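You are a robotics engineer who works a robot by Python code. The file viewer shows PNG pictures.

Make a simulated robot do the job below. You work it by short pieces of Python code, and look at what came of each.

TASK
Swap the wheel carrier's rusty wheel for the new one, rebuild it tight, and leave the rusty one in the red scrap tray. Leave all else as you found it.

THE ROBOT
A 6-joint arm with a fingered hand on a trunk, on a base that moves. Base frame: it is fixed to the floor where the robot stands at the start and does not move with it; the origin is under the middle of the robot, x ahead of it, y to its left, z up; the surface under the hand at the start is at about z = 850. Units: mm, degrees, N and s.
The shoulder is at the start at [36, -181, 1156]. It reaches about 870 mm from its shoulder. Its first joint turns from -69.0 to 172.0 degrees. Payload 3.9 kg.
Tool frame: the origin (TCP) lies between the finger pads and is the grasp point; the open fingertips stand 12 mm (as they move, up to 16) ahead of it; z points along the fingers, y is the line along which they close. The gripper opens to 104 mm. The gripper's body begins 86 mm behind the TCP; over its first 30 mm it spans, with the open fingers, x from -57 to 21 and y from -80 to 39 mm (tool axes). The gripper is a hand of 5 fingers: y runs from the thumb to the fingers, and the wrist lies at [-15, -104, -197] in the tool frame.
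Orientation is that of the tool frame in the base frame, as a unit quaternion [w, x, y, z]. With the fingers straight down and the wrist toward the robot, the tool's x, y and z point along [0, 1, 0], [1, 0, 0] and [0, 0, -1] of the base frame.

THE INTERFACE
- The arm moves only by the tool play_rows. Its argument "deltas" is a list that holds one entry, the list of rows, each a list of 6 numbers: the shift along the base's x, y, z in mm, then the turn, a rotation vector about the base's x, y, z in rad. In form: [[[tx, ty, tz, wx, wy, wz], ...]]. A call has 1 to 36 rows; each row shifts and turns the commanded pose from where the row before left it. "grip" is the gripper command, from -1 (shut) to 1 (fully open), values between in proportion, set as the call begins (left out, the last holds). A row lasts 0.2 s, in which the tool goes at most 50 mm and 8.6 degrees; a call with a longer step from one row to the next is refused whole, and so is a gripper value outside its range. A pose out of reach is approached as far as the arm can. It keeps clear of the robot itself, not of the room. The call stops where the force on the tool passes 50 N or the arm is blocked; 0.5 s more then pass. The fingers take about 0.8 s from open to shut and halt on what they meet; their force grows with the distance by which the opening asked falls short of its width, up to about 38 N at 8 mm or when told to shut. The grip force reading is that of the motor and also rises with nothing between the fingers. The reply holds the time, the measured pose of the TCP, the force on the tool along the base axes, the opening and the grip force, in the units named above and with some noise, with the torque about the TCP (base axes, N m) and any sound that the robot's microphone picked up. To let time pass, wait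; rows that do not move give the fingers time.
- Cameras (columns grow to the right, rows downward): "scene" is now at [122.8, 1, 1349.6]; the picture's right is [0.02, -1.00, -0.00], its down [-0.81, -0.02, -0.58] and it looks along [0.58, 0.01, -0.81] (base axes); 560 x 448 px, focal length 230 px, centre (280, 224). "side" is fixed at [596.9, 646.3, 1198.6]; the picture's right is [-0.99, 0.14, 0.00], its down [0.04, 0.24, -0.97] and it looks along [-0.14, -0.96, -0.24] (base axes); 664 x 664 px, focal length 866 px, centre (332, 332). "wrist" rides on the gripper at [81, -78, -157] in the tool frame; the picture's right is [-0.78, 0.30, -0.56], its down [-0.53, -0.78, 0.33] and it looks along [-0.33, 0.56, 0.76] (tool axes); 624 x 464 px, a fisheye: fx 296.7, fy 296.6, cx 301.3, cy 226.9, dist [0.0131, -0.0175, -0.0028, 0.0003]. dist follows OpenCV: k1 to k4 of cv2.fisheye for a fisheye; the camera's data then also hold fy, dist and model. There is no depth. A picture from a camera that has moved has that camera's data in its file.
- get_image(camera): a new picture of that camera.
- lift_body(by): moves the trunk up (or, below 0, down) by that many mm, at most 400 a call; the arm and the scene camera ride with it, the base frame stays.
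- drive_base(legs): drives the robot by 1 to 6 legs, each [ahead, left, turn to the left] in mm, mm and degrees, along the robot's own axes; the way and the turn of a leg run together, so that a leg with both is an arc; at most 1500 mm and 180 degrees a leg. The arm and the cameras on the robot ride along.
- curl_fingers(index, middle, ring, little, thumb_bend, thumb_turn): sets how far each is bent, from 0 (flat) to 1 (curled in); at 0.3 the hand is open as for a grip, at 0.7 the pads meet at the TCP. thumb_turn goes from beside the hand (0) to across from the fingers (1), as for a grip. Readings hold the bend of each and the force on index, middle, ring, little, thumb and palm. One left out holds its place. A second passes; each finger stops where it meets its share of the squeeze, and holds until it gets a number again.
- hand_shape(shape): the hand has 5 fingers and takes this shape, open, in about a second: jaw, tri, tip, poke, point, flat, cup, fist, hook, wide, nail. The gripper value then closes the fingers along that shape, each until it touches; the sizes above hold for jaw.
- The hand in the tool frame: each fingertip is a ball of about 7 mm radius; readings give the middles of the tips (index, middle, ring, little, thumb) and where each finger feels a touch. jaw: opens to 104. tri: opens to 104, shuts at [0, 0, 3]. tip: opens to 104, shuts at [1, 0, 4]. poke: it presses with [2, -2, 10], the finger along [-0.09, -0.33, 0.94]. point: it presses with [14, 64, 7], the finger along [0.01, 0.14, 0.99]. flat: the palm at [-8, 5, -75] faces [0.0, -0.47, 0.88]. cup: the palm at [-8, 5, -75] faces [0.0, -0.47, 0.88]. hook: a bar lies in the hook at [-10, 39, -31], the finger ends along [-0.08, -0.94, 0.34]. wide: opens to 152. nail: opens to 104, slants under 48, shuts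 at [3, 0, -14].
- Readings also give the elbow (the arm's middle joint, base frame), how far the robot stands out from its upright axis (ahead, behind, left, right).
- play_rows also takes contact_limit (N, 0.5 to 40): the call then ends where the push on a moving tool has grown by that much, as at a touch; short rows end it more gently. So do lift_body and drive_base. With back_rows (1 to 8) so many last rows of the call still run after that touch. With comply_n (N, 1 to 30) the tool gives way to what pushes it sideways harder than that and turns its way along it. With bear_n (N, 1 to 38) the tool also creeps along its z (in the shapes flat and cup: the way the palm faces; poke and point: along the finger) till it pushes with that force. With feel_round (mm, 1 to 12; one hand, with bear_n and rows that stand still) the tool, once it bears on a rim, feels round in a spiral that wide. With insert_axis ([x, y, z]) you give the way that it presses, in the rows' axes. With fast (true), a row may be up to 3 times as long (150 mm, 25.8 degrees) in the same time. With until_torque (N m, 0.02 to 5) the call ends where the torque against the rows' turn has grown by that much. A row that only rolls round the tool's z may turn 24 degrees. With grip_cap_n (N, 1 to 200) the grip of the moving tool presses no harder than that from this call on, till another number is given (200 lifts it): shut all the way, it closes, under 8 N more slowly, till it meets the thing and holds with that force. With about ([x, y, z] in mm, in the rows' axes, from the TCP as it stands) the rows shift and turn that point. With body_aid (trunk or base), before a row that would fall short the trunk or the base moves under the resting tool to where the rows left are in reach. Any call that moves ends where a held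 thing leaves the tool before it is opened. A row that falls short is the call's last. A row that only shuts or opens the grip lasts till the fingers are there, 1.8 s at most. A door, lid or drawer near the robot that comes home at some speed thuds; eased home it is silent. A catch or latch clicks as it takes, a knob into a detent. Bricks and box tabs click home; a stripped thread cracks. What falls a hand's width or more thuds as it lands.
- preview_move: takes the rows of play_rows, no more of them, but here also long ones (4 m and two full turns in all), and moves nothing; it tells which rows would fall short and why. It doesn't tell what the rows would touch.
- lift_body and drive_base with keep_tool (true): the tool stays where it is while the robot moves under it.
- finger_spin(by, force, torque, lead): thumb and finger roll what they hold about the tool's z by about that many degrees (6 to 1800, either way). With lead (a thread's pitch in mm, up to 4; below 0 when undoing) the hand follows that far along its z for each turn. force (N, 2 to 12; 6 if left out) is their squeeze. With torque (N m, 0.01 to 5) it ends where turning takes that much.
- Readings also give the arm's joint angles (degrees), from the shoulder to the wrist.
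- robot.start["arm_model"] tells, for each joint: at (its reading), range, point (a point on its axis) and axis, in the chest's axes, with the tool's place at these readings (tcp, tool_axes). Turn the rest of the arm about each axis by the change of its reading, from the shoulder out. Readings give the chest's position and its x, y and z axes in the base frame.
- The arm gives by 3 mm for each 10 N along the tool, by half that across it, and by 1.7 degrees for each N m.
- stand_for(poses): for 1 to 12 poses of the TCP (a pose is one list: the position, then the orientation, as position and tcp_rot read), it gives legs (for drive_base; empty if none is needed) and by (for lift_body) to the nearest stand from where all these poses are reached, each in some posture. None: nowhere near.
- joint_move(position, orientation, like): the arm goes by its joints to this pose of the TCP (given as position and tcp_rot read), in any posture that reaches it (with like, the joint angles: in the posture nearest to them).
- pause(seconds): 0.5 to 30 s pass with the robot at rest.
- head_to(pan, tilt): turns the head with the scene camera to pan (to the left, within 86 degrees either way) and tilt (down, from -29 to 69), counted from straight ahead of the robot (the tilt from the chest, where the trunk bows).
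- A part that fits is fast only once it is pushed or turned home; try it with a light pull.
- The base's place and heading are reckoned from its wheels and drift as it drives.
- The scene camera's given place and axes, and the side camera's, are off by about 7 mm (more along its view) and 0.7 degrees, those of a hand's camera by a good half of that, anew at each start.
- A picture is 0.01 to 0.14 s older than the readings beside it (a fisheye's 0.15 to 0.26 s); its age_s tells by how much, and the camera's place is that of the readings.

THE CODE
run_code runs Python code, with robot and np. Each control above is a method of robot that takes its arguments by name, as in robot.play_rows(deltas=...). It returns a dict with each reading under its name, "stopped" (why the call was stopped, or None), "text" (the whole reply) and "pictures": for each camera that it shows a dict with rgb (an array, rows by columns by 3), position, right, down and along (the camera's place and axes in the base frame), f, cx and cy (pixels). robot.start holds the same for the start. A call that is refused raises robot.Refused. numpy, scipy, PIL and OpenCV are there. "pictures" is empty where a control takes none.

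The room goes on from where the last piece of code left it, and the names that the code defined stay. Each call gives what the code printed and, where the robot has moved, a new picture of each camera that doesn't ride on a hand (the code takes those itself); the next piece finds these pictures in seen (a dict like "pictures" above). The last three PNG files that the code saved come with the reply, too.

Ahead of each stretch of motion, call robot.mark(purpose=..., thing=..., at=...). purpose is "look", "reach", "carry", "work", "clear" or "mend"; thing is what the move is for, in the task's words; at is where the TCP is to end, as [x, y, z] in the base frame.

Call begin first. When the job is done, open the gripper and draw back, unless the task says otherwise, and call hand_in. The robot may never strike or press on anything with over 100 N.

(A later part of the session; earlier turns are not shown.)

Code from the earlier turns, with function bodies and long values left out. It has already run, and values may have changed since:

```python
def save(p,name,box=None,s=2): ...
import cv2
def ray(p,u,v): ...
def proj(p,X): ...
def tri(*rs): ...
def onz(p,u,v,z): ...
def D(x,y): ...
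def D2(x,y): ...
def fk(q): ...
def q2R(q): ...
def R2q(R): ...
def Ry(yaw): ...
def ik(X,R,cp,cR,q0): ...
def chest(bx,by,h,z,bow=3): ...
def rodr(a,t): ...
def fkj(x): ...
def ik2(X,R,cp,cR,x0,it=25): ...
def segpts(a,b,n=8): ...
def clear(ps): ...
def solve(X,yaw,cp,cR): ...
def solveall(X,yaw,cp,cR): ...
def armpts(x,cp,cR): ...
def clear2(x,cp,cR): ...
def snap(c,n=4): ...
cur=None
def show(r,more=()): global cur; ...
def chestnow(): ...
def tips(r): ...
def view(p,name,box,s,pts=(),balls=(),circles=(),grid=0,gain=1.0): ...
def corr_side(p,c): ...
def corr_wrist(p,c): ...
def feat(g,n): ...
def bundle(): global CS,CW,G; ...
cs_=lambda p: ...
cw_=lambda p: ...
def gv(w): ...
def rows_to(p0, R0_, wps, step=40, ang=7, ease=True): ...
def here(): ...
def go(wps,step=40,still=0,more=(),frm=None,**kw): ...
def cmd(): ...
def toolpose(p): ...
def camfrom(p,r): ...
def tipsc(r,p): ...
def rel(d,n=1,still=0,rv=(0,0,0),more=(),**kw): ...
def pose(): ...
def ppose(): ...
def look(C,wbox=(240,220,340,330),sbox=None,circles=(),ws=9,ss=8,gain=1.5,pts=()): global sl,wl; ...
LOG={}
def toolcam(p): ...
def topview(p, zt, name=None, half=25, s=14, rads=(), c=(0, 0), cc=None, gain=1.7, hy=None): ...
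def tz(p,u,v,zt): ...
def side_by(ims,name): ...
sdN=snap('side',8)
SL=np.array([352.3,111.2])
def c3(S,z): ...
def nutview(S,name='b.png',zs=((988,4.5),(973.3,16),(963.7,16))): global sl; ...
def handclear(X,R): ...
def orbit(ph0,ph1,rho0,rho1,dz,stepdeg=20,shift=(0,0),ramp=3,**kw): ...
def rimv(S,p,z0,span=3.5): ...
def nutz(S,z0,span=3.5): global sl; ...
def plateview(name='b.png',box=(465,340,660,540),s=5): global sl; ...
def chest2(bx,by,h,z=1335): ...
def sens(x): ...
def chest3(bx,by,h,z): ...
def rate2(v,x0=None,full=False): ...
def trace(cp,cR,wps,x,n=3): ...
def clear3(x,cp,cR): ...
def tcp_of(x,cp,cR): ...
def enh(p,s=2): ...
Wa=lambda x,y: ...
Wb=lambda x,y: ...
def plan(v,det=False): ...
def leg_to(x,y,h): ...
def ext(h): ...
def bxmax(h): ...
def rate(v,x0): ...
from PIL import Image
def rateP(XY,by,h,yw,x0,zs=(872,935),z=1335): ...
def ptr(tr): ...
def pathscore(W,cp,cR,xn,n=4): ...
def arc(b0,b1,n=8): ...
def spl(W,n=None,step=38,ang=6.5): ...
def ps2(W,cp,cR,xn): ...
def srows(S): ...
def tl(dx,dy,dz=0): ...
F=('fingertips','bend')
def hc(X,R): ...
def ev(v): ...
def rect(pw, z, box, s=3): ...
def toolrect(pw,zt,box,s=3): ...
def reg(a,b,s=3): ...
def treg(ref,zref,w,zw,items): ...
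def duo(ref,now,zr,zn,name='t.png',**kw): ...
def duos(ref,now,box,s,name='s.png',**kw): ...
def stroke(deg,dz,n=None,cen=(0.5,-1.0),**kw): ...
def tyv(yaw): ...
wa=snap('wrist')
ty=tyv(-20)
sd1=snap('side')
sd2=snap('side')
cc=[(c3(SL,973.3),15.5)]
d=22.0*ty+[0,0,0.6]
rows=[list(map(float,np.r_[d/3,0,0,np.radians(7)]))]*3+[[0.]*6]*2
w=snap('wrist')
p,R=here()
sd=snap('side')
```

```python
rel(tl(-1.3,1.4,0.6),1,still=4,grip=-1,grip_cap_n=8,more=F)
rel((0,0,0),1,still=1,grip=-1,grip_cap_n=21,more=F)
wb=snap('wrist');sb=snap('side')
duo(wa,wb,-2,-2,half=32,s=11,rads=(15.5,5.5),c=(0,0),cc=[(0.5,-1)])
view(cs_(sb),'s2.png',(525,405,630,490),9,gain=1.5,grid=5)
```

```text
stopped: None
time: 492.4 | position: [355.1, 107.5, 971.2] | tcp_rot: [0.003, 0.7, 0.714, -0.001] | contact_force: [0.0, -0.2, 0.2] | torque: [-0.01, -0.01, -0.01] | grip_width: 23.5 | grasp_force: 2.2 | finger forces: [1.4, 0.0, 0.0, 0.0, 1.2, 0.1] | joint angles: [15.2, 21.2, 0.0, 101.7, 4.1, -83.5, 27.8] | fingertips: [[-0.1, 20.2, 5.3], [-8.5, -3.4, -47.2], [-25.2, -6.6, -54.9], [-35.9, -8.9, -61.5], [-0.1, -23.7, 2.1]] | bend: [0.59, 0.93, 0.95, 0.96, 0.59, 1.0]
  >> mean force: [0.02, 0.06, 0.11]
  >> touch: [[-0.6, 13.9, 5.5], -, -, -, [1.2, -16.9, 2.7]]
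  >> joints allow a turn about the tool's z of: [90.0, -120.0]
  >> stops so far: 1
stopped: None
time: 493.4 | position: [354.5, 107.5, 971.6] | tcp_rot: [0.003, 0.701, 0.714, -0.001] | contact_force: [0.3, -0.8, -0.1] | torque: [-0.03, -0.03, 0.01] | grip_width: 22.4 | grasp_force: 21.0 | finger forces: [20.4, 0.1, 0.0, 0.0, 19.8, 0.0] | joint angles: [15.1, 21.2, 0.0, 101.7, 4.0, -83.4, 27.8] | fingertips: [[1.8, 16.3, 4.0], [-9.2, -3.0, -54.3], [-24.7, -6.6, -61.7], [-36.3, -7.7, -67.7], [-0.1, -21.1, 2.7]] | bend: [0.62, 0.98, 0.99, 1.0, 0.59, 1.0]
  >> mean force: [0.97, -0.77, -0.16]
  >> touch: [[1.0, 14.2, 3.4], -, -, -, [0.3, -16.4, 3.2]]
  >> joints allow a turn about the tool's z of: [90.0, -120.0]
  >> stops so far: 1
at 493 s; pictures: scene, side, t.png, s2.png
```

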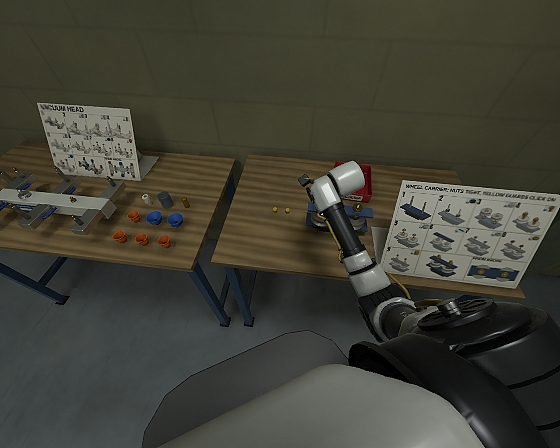

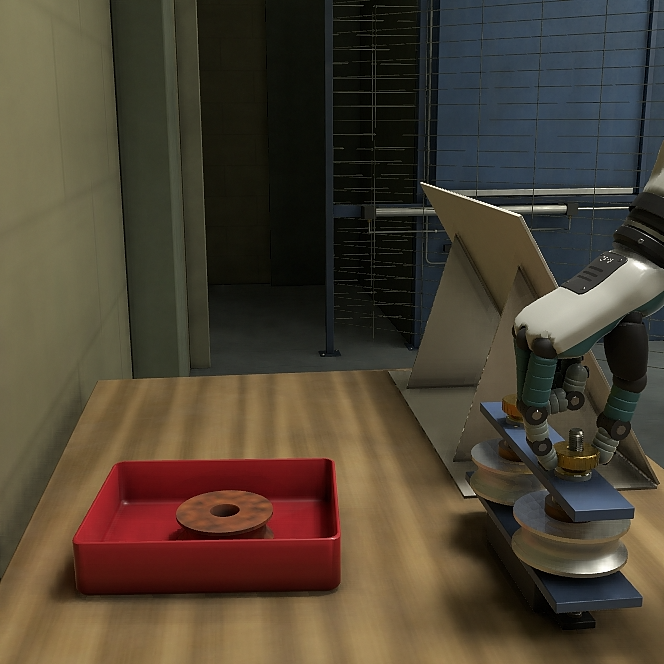

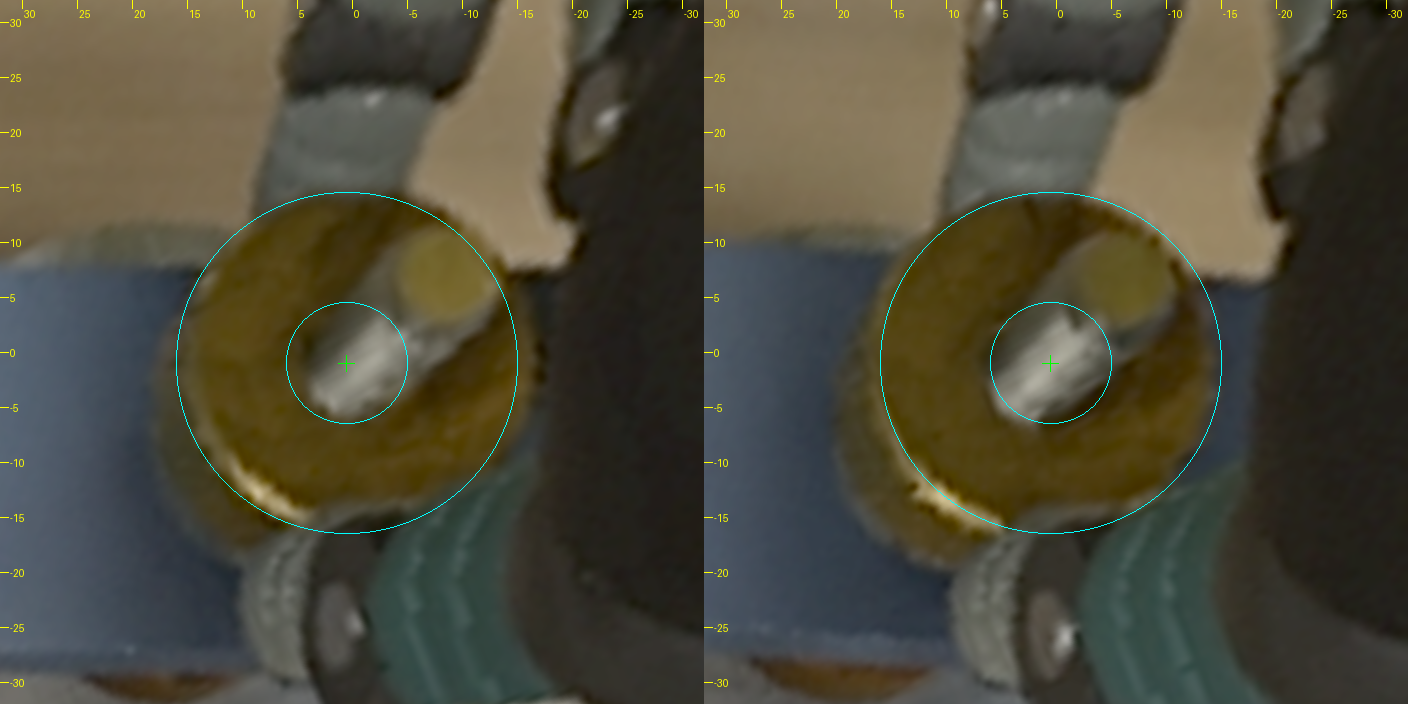

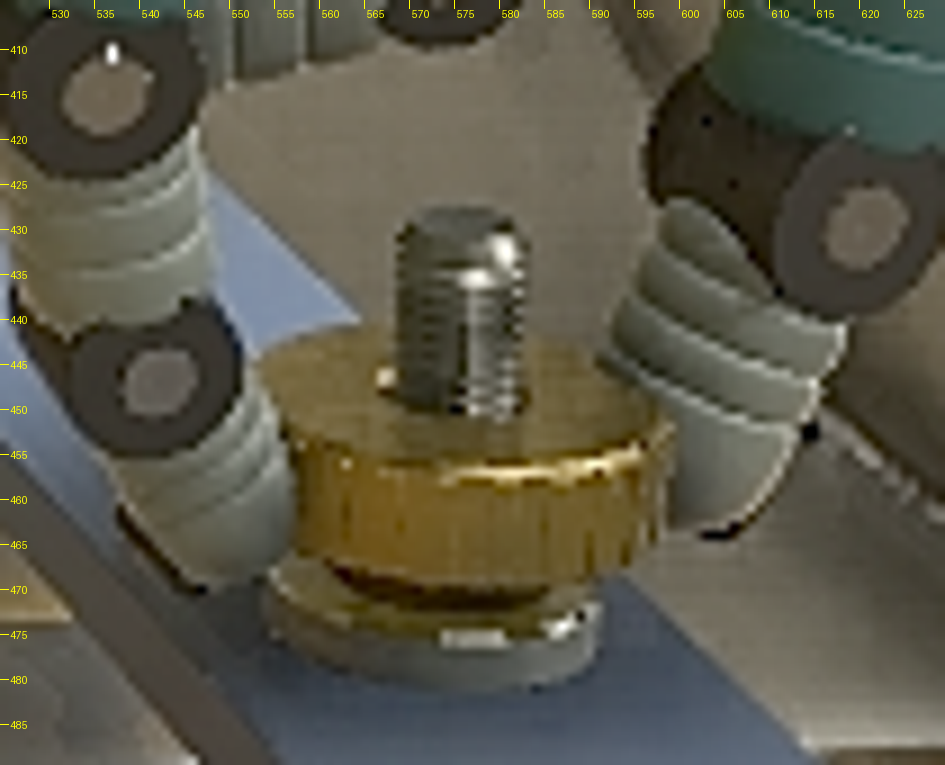

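```python
stroke(-60,-0.15,n=20,cen=(1.0,-0.9),until_torque=0.38,still=2);print(cur['fingertips'])
w=snap('wrist');sd=snap('side');p,R=here()
duo(wb,w,-2,-2,half=32,s=11,rads=(15.5,5.5),c=(0,0),cc=[(0.5,-1)])
duos(sb,sd,(535,415,625,490),9,'s2.png')
```

```text
stopped: stopped in row 12: the torque grew by the amount asked; the commanded pose is now the measured one
time: 497.6 | position: [354.0, 107.0, 971.8] | tcp_rot: [0.001, 0.87, 0.493, -0.002] | contact_force: [-0.6, -2.2, 0.0] | torque: [-0.01, -0.03, 0.35] | grip_width: 19.8 | grasp_force: 21.0 | finger forces: [22.2, 0.0, 0.0, 0.1, 22.6, 0.1] | joint angles: [21.5, 11.2, 0.0, 92.7, -20.1, -92.6, 51.5]
  >> touch: [[0.1, 13.6, 4.1], -, -, -, [1.3, -17.2, 2.6]]
  >> joints allow a turn about the tool's z of: [60.0, -150.0]
  >> stops so far: 1
  >> stopped in row 12: the torque grew by the amount asked; the commanded pose is now the measured one
yaw -30.9
[[0.9, 17.9, 3.8], [-8.7, -1.6, -59.1], [-25.1, -4.5, -66.1], [-37.7, -6.0, -71.7], [0.3, -21.6, 3.3]]
at 498 s; pictures: scene, side, t.png, s2.png
```

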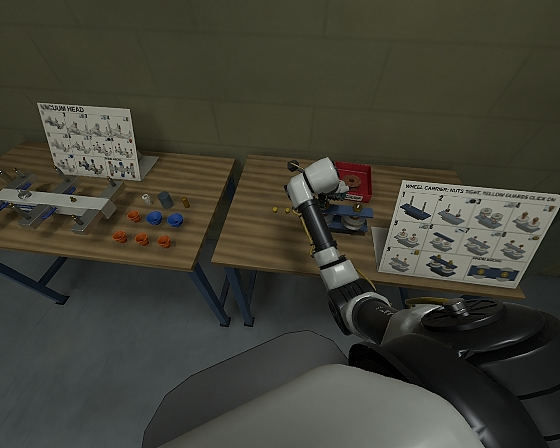

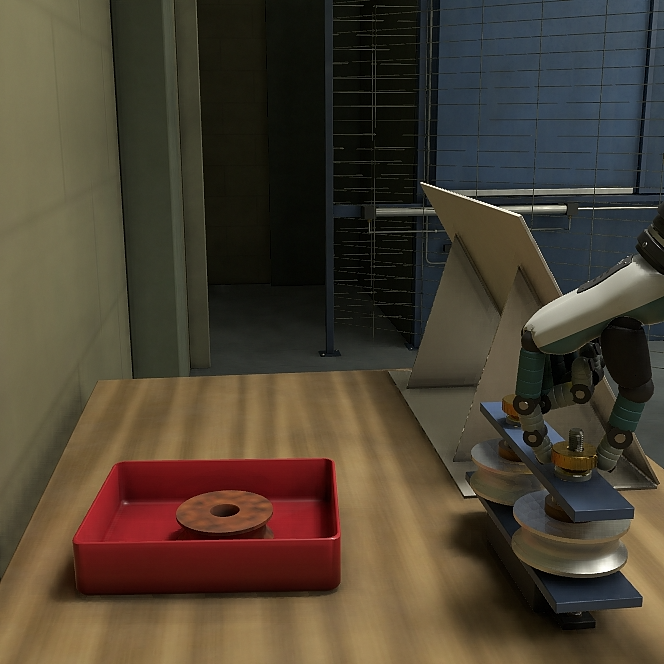

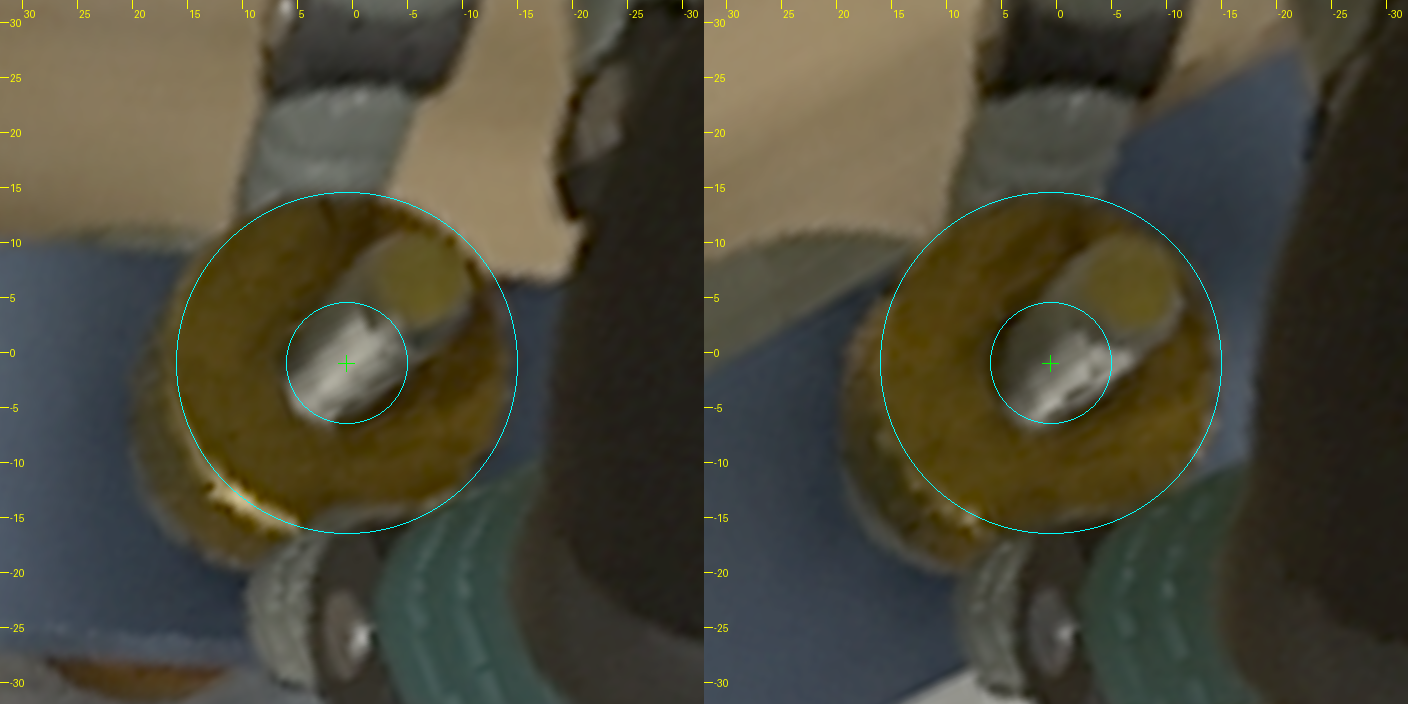

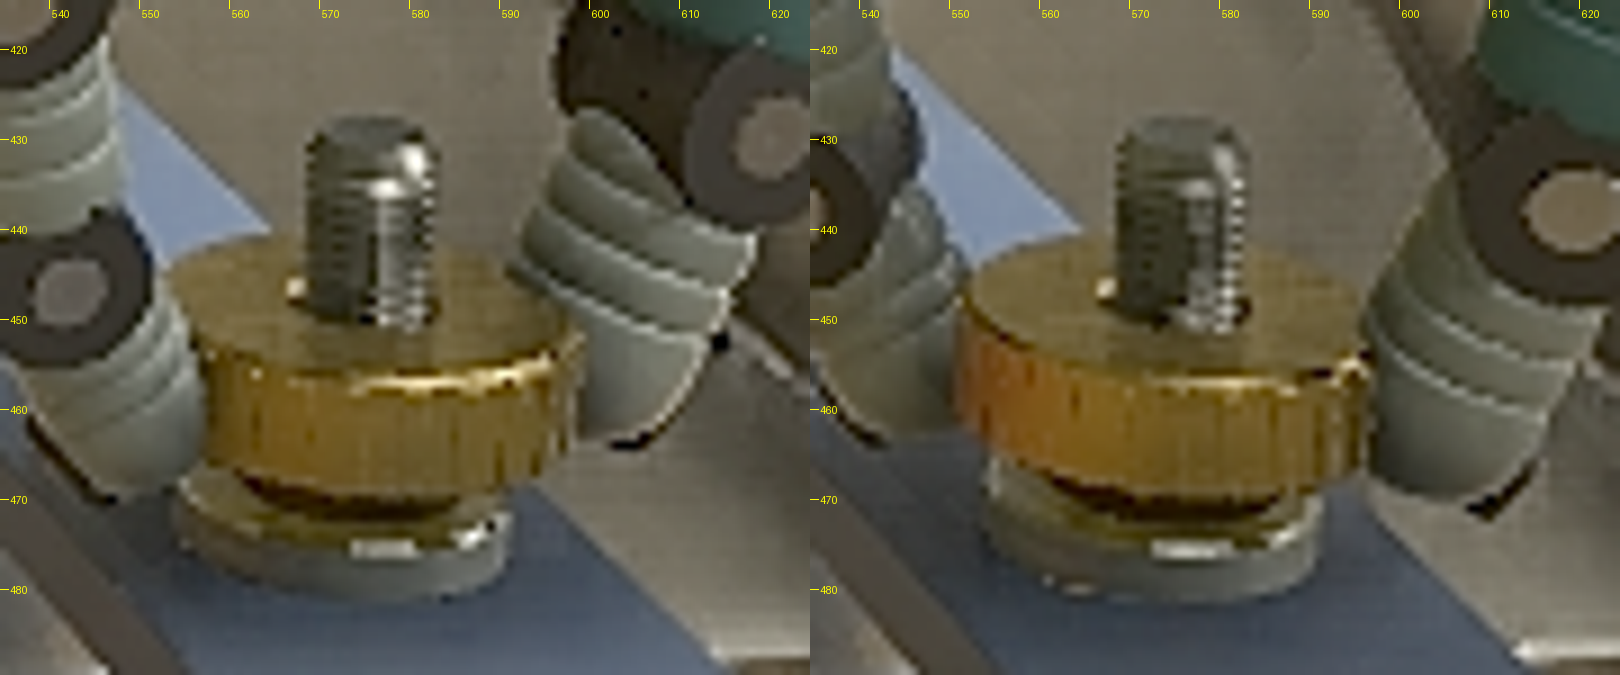

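```python
import linecache
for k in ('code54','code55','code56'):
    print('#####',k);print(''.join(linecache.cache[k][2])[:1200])
def subpix(a,b,box):
    g=lambda p:cv2.cvtColor(p['rgb'][box[1]:box[3],box[0]:box[2]],cv2.COLOR_RGB2GRAY).astype(np.float32)
    W_=np.eye(2,3,dtype=np.float32)
    cc_,W_=cv2.findTransformECC(g(a),g(b),W_,cv2.MOTION_TRANSLATION,(3,200,1e-6),None,3)
    return np.round(W_[:,2],2),round(cc_,3)
for nm,x in (('before stroke',sb),('after',sd)):
    print(nm,subpix(sdN,x,(560,450,592,463)),subpix(sdN,x,(560,464,590,474)),subpix(sdN,x,(564,424,588,440)))
```

```text
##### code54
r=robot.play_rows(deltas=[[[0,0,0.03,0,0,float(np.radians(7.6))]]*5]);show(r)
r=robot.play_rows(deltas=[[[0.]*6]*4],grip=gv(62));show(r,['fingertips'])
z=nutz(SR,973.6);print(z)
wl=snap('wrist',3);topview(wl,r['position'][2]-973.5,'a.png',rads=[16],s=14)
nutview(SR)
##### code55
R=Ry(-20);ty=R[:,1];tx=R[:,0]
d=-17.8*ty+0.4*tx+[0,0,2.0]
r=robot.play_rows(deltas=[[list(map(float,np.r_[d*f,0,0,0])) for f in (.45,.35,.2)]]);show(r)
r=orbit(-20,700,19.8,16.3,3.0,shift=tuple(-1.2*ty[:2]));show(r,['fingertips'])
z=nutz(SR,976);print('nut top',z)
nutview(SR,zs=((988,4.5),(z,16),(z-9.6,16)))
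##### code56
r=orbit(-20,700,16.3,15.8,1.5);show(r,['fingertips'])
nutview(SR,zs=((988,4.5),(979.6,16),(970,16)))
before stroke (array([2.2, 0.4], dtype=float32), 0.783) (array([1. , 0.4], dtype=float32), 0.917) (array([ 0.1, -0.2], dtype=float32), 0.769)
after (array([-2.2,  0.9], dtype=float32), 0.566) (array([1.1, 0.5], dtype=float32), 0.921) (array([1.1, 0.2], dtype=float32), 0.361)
at 498 s; pictures: none, as the robot has not moved
```

```python
stroke(-8,0,n=5,cen=(1.0,-0.9),until_torque=0.12,still=2,grip=-1,grip_cap_n=24);print(cur['fingertips'])
w2=snap('wrist');sd2=snap('side')
duo(w,w2,-2,-2,half=32,s=11,rads=(15.5,5.5),c=(0,0),cc=[(0.5,-1)])
duos(sd,sd2,(535,415,625,490),9,'s2.png')
```

```text
stopped: None
time: 499.9 | position: [350.6, 101.8, 970.2] | tcp_rot: [0.002, 0.904, 0.427, -0.004] | contact_force: [-7.4, -8.3, 0.1] | torque: [0.0, -0.02, 0.17] | grip_width: 19.1 | grasp_force: 24.1 | finger forces: [20.3, 0.0, 0.1, 0.0, 23.9, 0.1] | joint angles: [23.2, 9.7, 0.0, 89.7, -24.6, -95.6, 58.2]
  >> mean force: [-7.67, -8.47, 0.06]
  >> touch: [[1.2, 12.8, 4.1], -, -, -, [3.4, -16.1, 2.9]]
  >> joints allow a turn about the tool's z of: [50.0, -160.0]
  >> stops so far: 1
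yaw -39.4
[[0.0, 16.1, 4.0], [-8.7, -1.6, -59.1], [-25.1, -4.5, -66.1], [-37.7, -6.0, -71.7], [1.5, -21.4, 2.9]]
at 500 s; pictures: scene, side, t.png, s2.png
```

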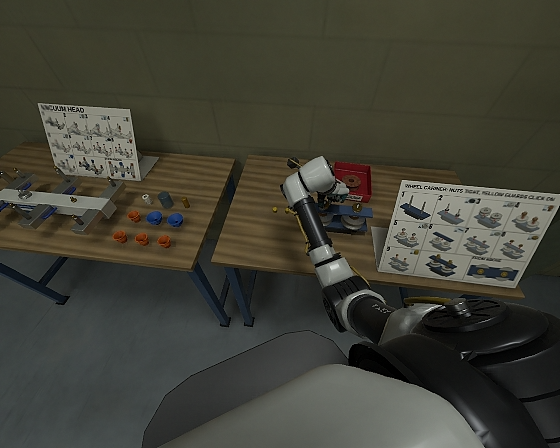

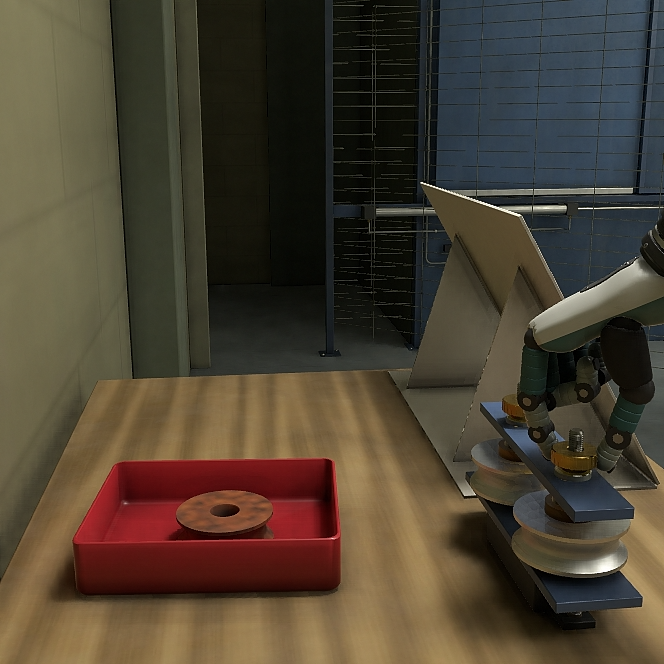

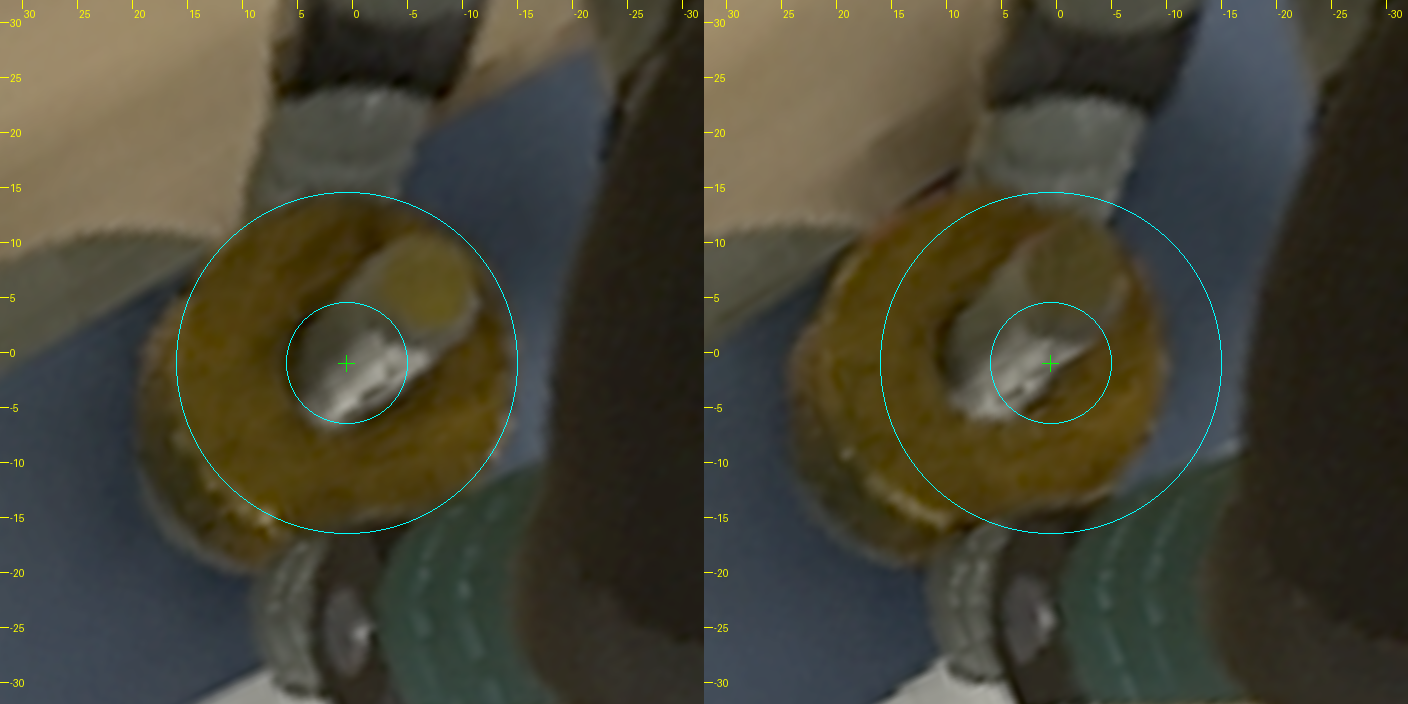

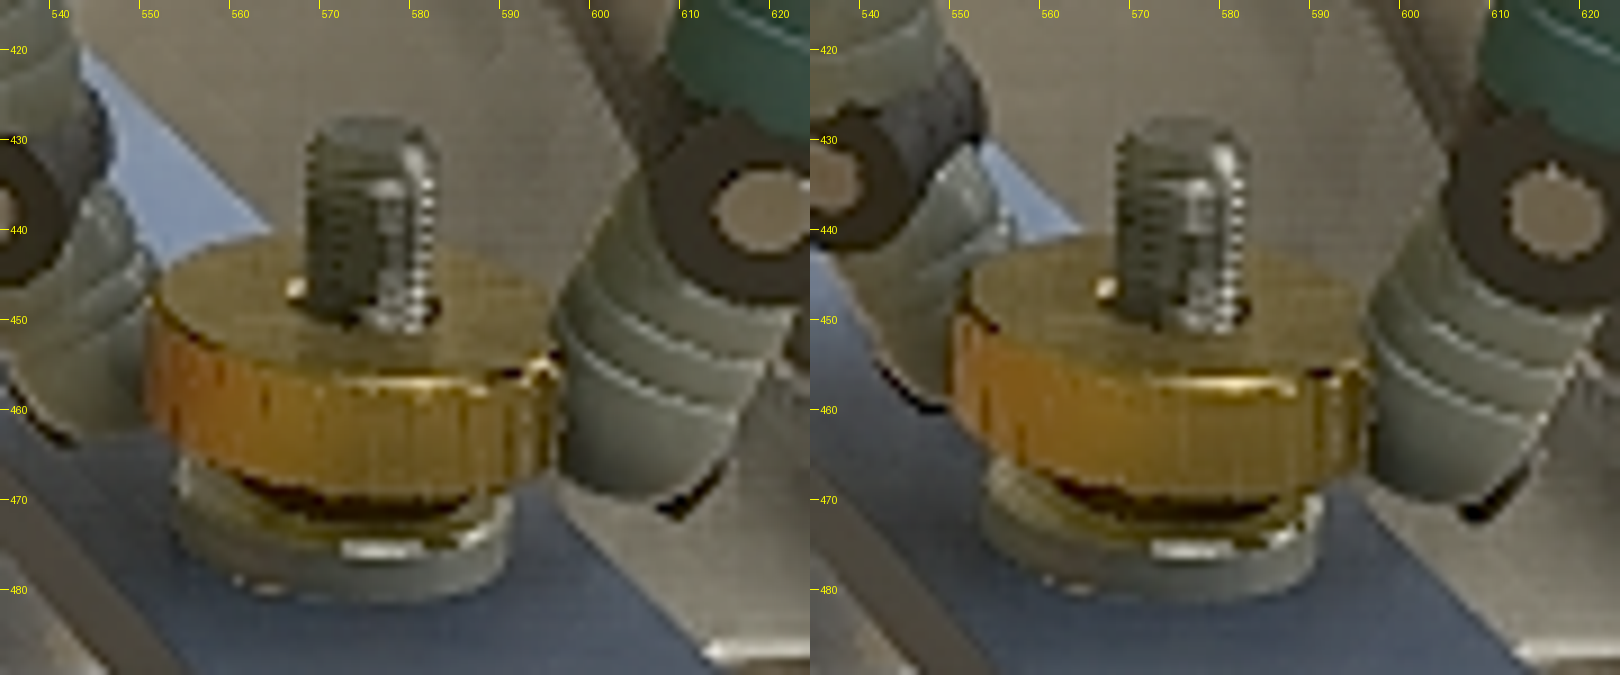

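```python
robot.mark(purpose='clear',thing='tight left nut',at=[354,108,1004])
rel((0,0,0),1,still=1,grip=gv(50),more=F)
p,R=here();y0=np.degrees(np.arctan2(R[1,1],R[0,1]))
robot.mark(purpose='reach',thing='yellow guard for the right stud',at=[413.7,235.7,863])
S=spl([(p+[0,0,33],y0),((375,150,1003),-26),((403,212,950),-8),((413.7,235.7,884),0)],step=34,ang=7.5)
rr=srows(S);rr[0]=list(np.array(rr[0])-np.array([0,0,33,0,0,0.]))
r=robot.play_rows(deltas=[[[0,0,16.5,0,0,0]]*2+rr+[[0.]*6]*2]);show(r,F)
w=snap('wrist');sd=snap('side');p,R=here();sdT=sd
topview(w,p[2]-867,'t.png',half=25,s=14,rads=(9.3,),c=(0,0),cc=[(0.5,-1)])
duos(sdN,sd,(480,365,620,500),5.5,'s2.png')
print(subpix(sdN,sd,(560,450,592,463)),subpix(sdN,sd,(560,464,590,474)),subpix(sdN,sd,(564,424,588,440)))
print(subpix(sdN,sd,(506,398,538,410)),subpix(sdN,sd,(508,411,536,421)),subpix(sdN,sd,(512,378,532,392)))
```

```text
stopped: None
time: 502.2 | position: [352.3, 104.4, 969.5] | tcp_rot: [0.001, 0.904, 0.427, -0.004] | contact_force: [-0.1, 0.5, 0.0] | torque: [0.01, 0.02, 0.02] | grip_width: 50.7 | grasp_force: 0.2 | finger forces: [0.1, 0.0, 0.1, 0.0, 0.0, 0.0] | joint angles: [23.1, 9.8, 0.0, 89.7, -24.4, -95.6, 58.3] | fingertips: [[0.0, 32.6, 3.4], [-9.3, -3.7, -47.2], [-26.3, -7.0, -56.0], [-35.8, -8.1, -61.6], [0.3, -33.3, 2.9]] | bend: [0.5, 0.93, 0.95, 0.96, 0.5, 1.0]
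  >> mean force: [-1.33, -1.37, 0.28]
  >> joints allow a turn about the tool's z of: [50.0, -160.0]
  >> stops so far: 1
stopped: None
time: 505.2 | position: [415.3, 238.2, 883.3] | tcp_rot: [-0.001, 0.707, 0.707, 0.002] | contact_force: [0.0, -0.4, -0.8] | torque: [0.0, 0.02, 0.0] | grip_width: 50.7 | grasp_force: 0.1 | finger forces: [0.1, 0.0, 0.1, 0.0, 0.0, 0.0] | joint angles: [32.2, 2.5, 0.0, 61.9, -15.7, -61.1, 30.8] | fingertips: [[0.0, 32.6, 3.4], [-9.3, -3.7, -47.2], [-26.3, -7.0, -56.0], [-35.8, -8.1, -61.6], [0.3, -33.3, 2.9]] | bend: [0.5, 0.93, 0.95, 0.96, 0.5, 1.0]
  >> mean force: [0.29, 0.07, 0.0]
  >> joints allow a turn about the tool's z of: [60.0, -80.0]
  >> stops so far: 1
Traceback (most recent call last):
  File "code164", line 11, in <module>
    print(subpix(sdN,sd,(560,450,592,463)),subpix(sdN,sd,(560,464,590,474)),subpix(sdN,sd,(564,424,588,440)))
                                           ~~~~~~^^^^^^^^^^^^^^^^^^^^^^^^^^
  File "code162", line 6, in subpix
    cc_,W_=cv2.findTransformECC(g(a),g(b),W_,cv2.MOTION_TRANSLATION,(3,200,1e-6),None,3)
           ~~~~~~~~~~~~~~~~~~~~^^^^^^^^^^^^^^^^^^^^^^^^^^^^^^^^^^^^^^^^^^^^^^^^^^^^^^^^^
cv2.error: OpenCV(4.12.0) /io/opencv/modules/video/src/ecc.cpp:589: error: (-7:Iterations do not converge) The algorithm stopped before its convergence. The correlation is going to be minimized. Images may be uncorrelated or non-overlapped in function 'findTransformECC'
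at 505 s; pictures: scene, side, t.png, s2.png
```

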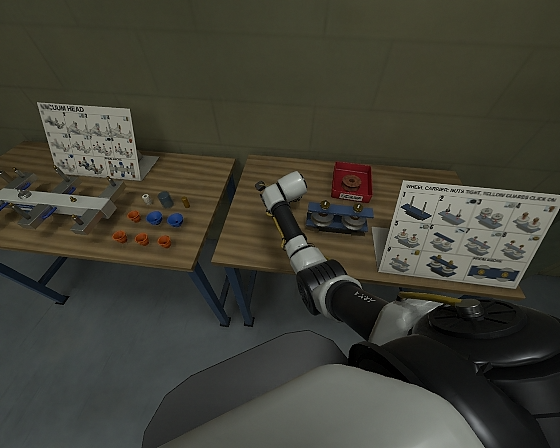

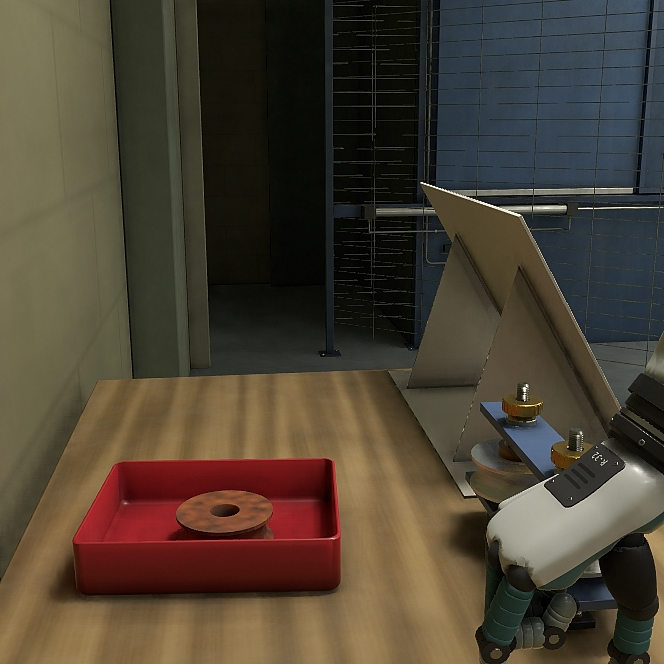

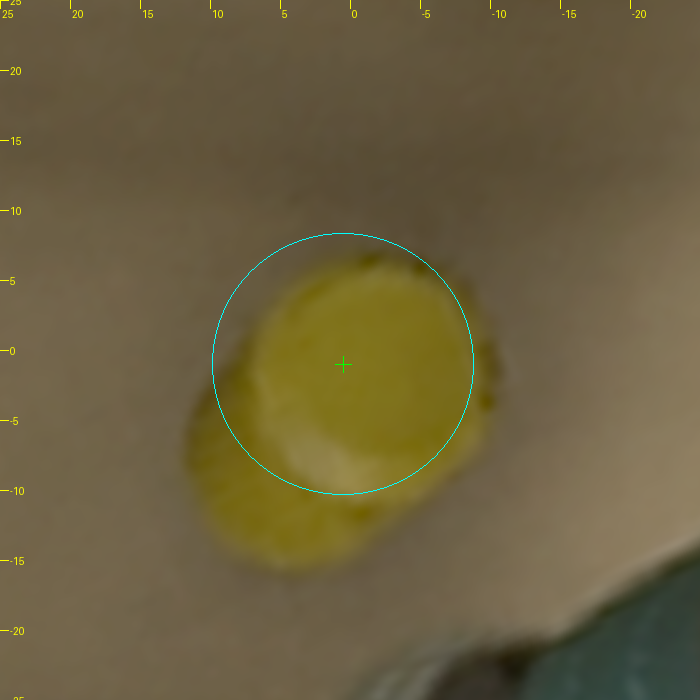

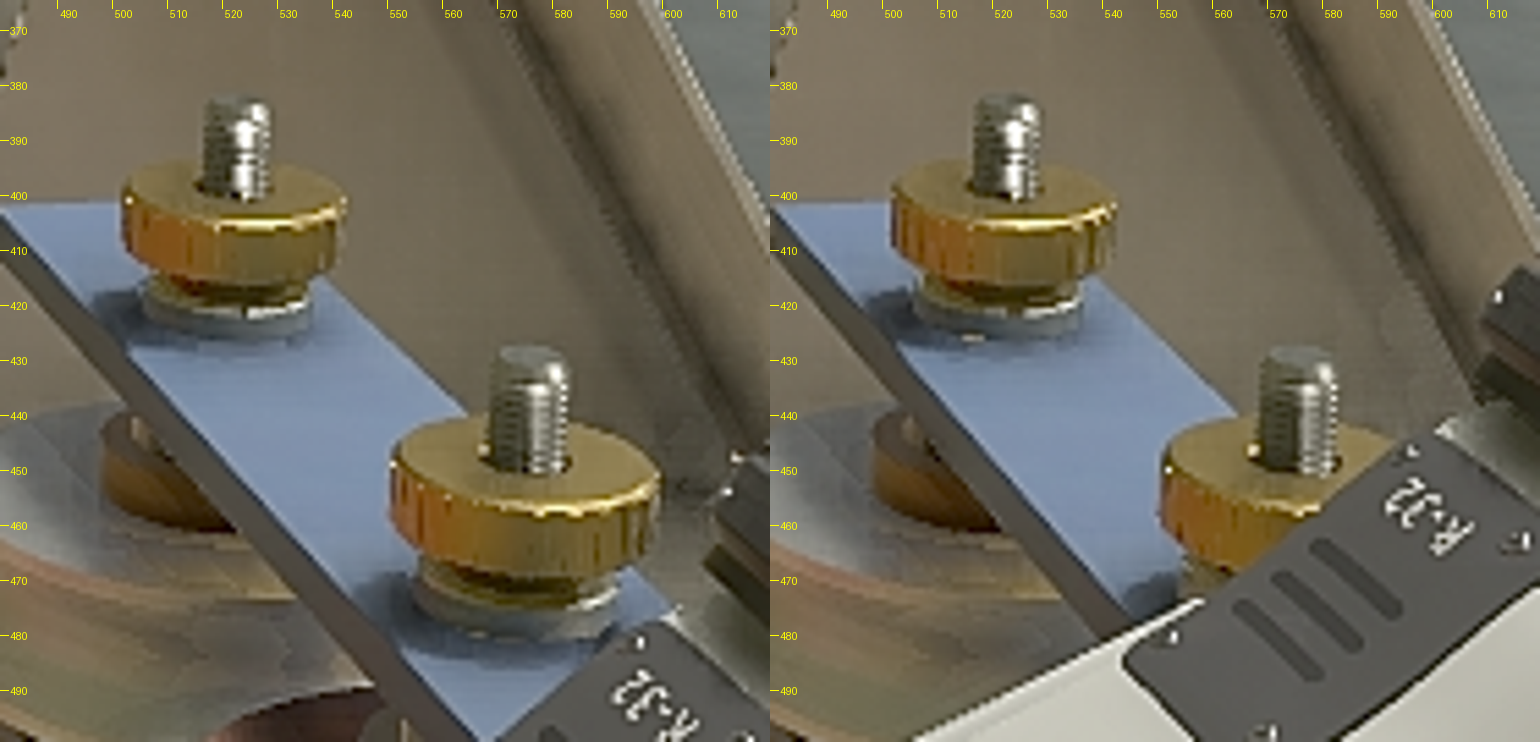

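```python
rel(tl(-1.7,-1.0,-19.3),3,still=2,grip=gv(32),more=F)
w=snap('wrist');p,R=here();ft=np.array(cur['fingertips']);mid=(ft[0]+ft[4])/2;print(mid,LOG['gR']['pos'])
duo(LOG['gR']['w'],w,-4.4,-4.4,half=25,s=14,rads=(9.3,),c=(0,0),cc=[(0.3,-0.8)])
```

```text
stopped: None
time: 506.7 | position: [416.1, 235.2, 866.9] | tcp_rot: [-0.001, 0.708, 0.707, 0.002] | contact_force: [0.2, 0.3, 0.1] | torque: [0.04, 0.0, 0.0] | grip_width: 30.0 | grasp_force: 0.1 | finger forces: [0.0, 0.0, 0.0, 0.0, 0.0, 0.0] | joint angles: [32.0, 2.7, 0.0, 59.0, -15.9, -58.0, 31.6] | fingertips: [[1.2, 22.3, 4.9], [-9.3, -3.7, -47.2], [-25.1, -7.8, -55.1], [-35.8, -8.1, -61.6], [0.3, -23.6, 3.4]] | bend: [0.58, 0.93, 0.95, 0.96, 0.58, 1.0]
  >> mean force: [0.13, -0.14, -0.26]
  >> joints allow a turn about the tool's z of: [50.0, -70.0]
  >> stops so far: 1
[ 0.8 -0.7  4.2] [410.7 240.2 862.6]
at 507 s; pictures: scene, side, t.png
```

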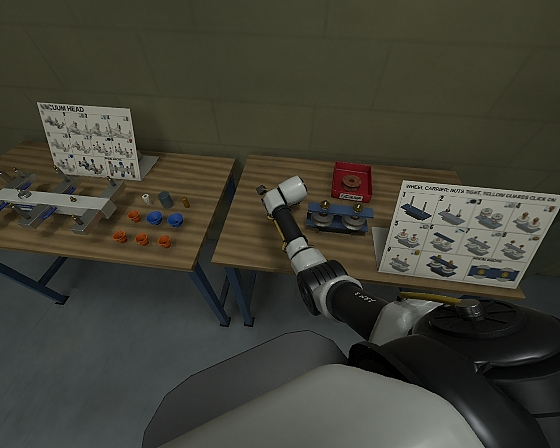

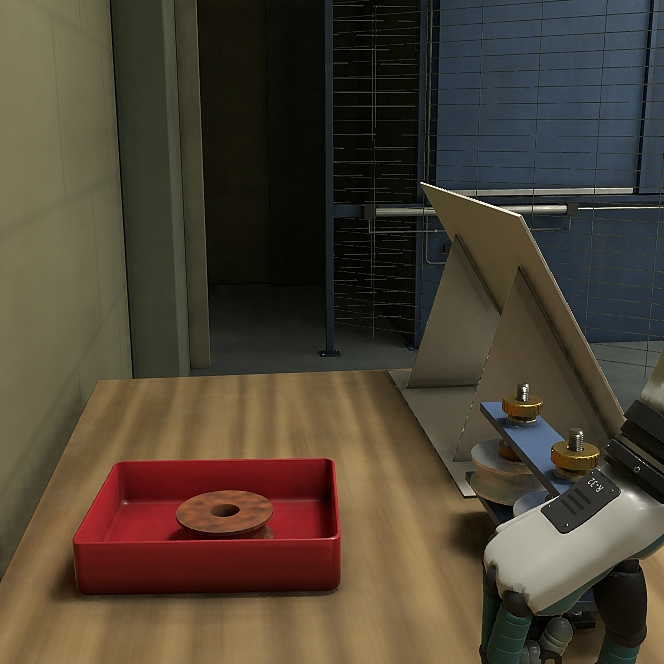

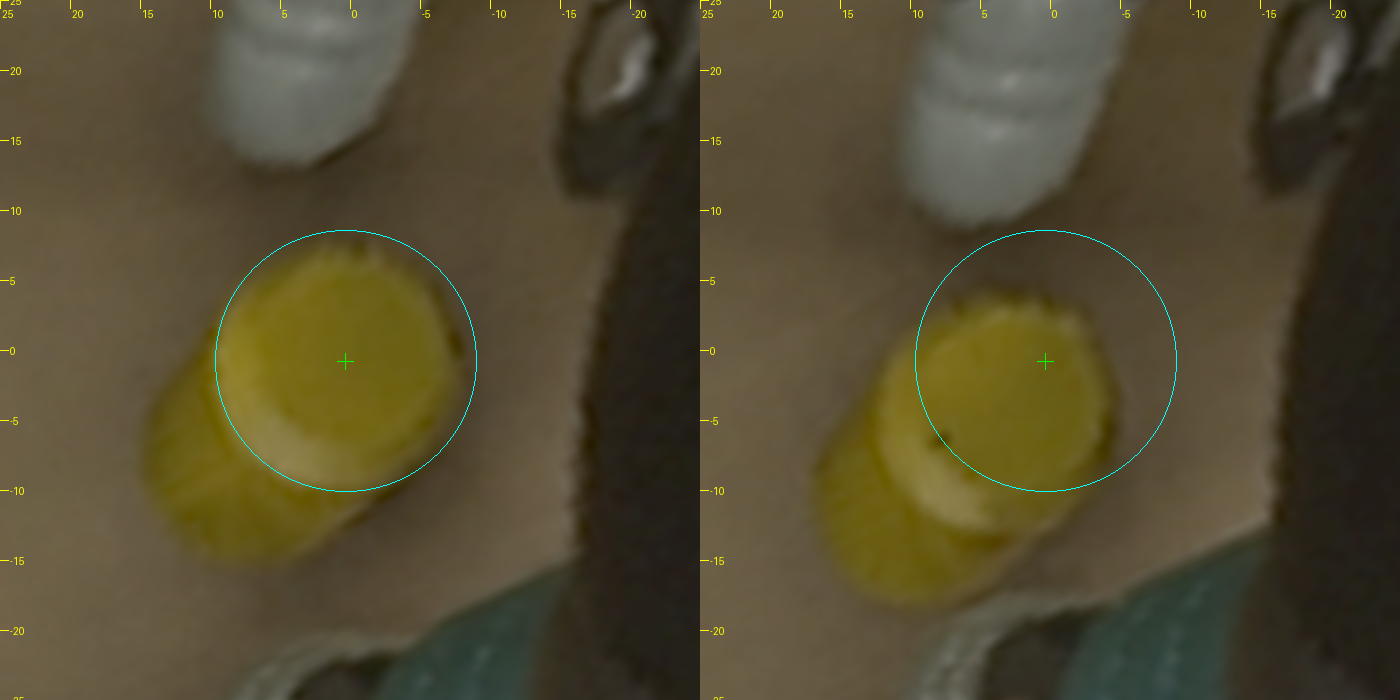

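```python
rel(tl(0.4,-0.7,-3.4),2,still=2,more=F)
w=snap('wrist');p,R=here()
duo(LOG['gR']['w'],w,-4.4,-4.4,half=25,s=14,rads=(9.3,),c=(0,0),cc=[(0.3,-0.8)])
```

```text
stopped: None
time: 507.7 | position: [414.7, 235.3, 864.4] | tcp_rot: [-0.001, 0.708, 0.707, 0.002] | contact_force: [-0.6, -0.4, -0.4] | torque: [0.0, 0.02, 0.03] | grip_width: 30.8 | grasp_force: 0.2 | finger forces: [0.0, 0.1, 0.0, 0.0, 0.1, 0.1] | joint angles: [32.0, 2.6, 0.0, 58.5, -16.2, -57.5, 31.9] | fingertips: [[-0.4, 23.7, 4.6], [-8.4, -4.2, -47.6], [-25.1, -7.8, -55.1], [-35.8, -8.1, -61.6], [0.3, -23.6, 3.4]] | bend: [0.57, 0.93, 0.95, 0.96, 0.58, 1.0]
  >> mean force: [0.03, 0.06, -0.7]
  >> joints allow a turn about the tool's z of: [50.0, -70.0]
  >> stops so far: 1
at 508 s; pictures: scene, side, t.png
```

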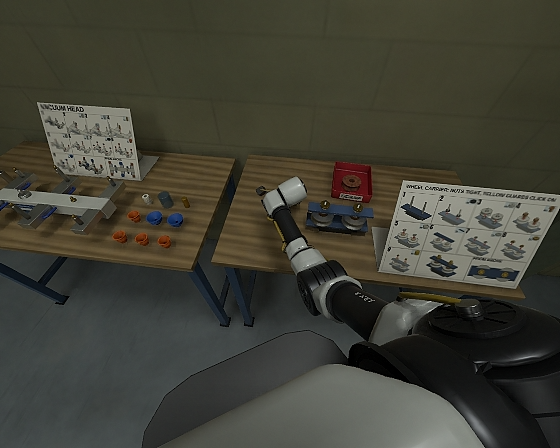

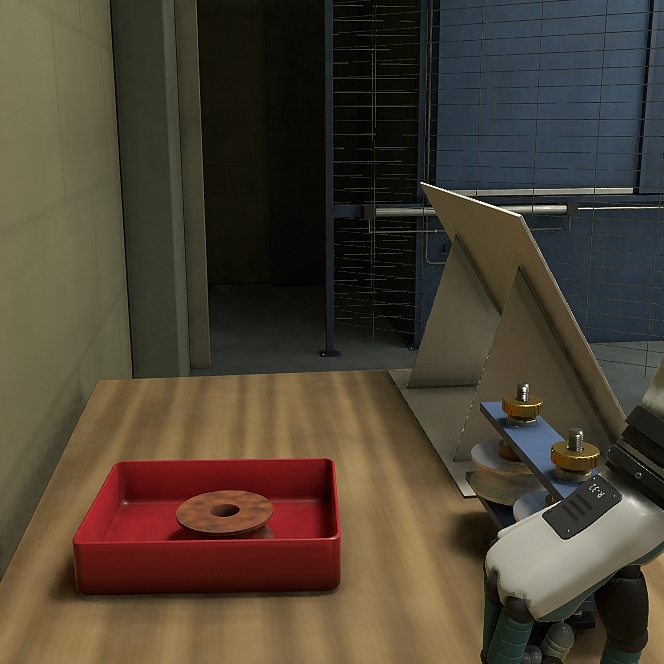

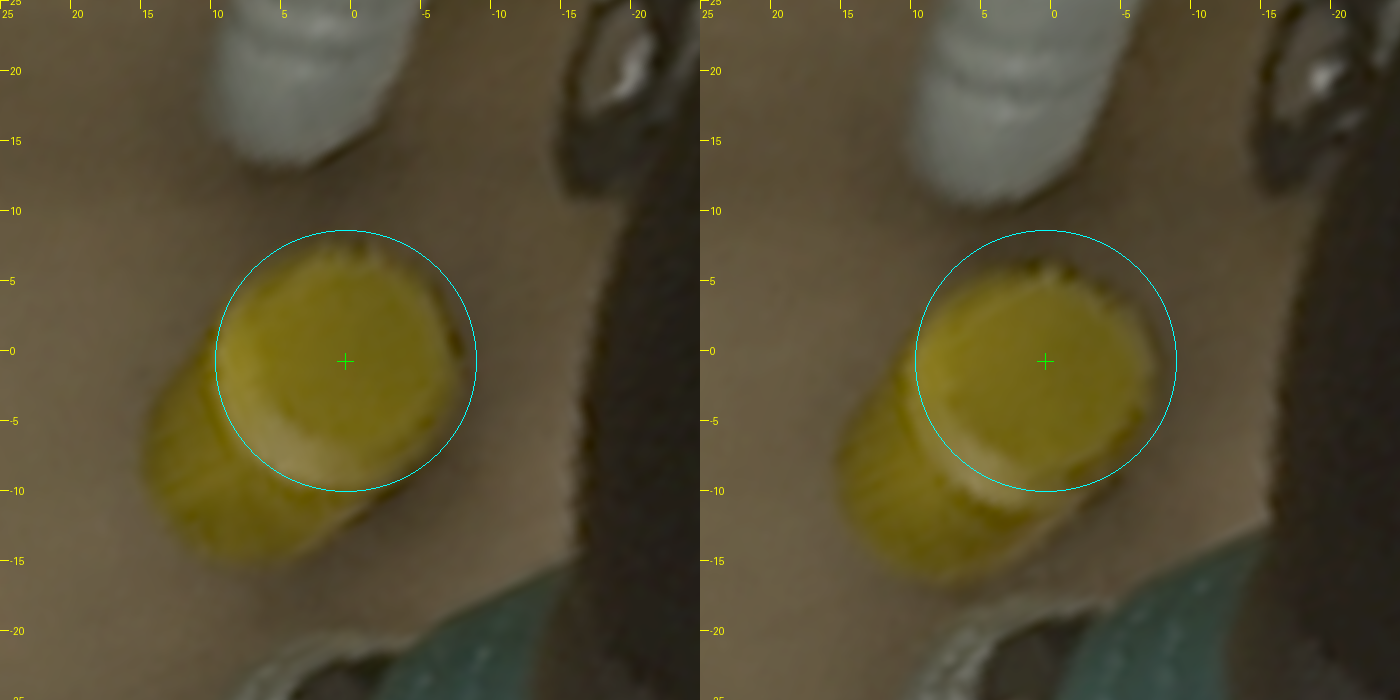

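```python
rel((0,0,0),1,still=2,grip=-1,grip_cap_n=6,more=F)
wg=snap('wrist')
ok=cur['finger forces'][0]>3 and cur['finger forces'][4]>3 and cur['grip_width']>7
if ok:
    robot.mark(purpose='carry',thing='yellow guard onto the right stud',at=[351,-3,988])
    p,R=here()
    S=spl([(p,0),((412,232,905),0),((392,185,990),-0.5),((368,90,1020),-1.5),((351.5,-1.5,1008),-2)],step=34)
    r=robot.play_rows(deltas=[srows(S)+[[0.]*6]*3]);show(r,F)
w=snap('wrist');sd=snap('side');p,R=here()
a=topview(wg,-3.5,half=25,s=11,rads=(9.3,),c=(0,0),cc=[(0.3,-1.2)]);b=topview(w,-3.5,half=25,s=11,rads=(9.3,),c=(0,0),cc=[(0.3,-1.2)]);c_=topview(w,p[2]-973.3,half=25,s=11,rads=(15.5,5),c=(0,0),cc=[(0.3,-1.2)])
Image.fromarray(np.hstack([np.array(a),np.array(b),np.array(c_)])).save('t.png')
view(cs_(sd),'s.png',(485,335,565,425),12,gain=1.5,grid=5)
```

```text
stopped: None
time: 509.7 | position: [414.7, 235.3, 864.3] | tcp_rot: [-0.001, 0.708, 0.707, 0.002] | contact_force: [-0.6, -0.7, 0.2] | torque: [-0.03, 0.03, 0.01] | grip_width: 11.7 | grasp_force: 5.7 | finger forces: [5.3, 0.0, 0.0, 0.0, 5.2, 0.0] | joint angles: [32.0, 2.6, 0.0, 58.5, -16.2, -57.5, 31.9] | fingertips: [[0.8, 13.3, 4.2], [-8.0, -3.7, -55.2], [-25.0, -6.5, -63.3], [-35.5, -7.0, -68.7], [0.4, -14.1, 3.1]] | bend: [0.65, 0.98, 1.0, 1.0, 0.65, 1.0]
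  >> mean force: [0.13, -0.07, -0.2]
  >> touch: [[-0.3, 8.2, 2.7], -, -, -, [1.0, -9.0, 3.2]]
  >> joints allow a turn about the tool's z of: [50.0, -70.0]
  >> stops so far: 1
stopped: None
time: 513.5 | position: [350.3, -1.2, 1006.0] | tcp_rot: [0.002, 0.719, 0.695, 0.002] | contact_force: [-1.2, 0.2, 0.0] | torque: [0.0, 0.01, -0.02] | grip_width: 11.6 | grasp_force: 6.6 | finger forces: [5.2, 0.0, 0.0, 0.0, 5.2, 0.0] | joint angles: [1.2, 50.7, 0.0, 109.6, 26.3, -76.6, 45.1] | fingertips: [[0.8, 13.3, 4.2], [-7.6, -3.1, -59.2], [-24.7, -5.3, -66.4], [-37.1, -4.5, -71.6], [0.4, -14.1, 3.1]] | bend: [0.65, 1.0, 1.0, 1.0, 0.65, 1.0]
  >> mean force: [0.03, -0.17, -0.17]
  >> touch: [[-0.4, 7.4, 4.2], -, -, -, [1.4, -8.6, 3.4]]
  >> joints allow a turn about the tool's z of: [70.0, -110.0]
  >> stops so far: 1
at 514 s; pictures: scene, side, t.png, s.png
```

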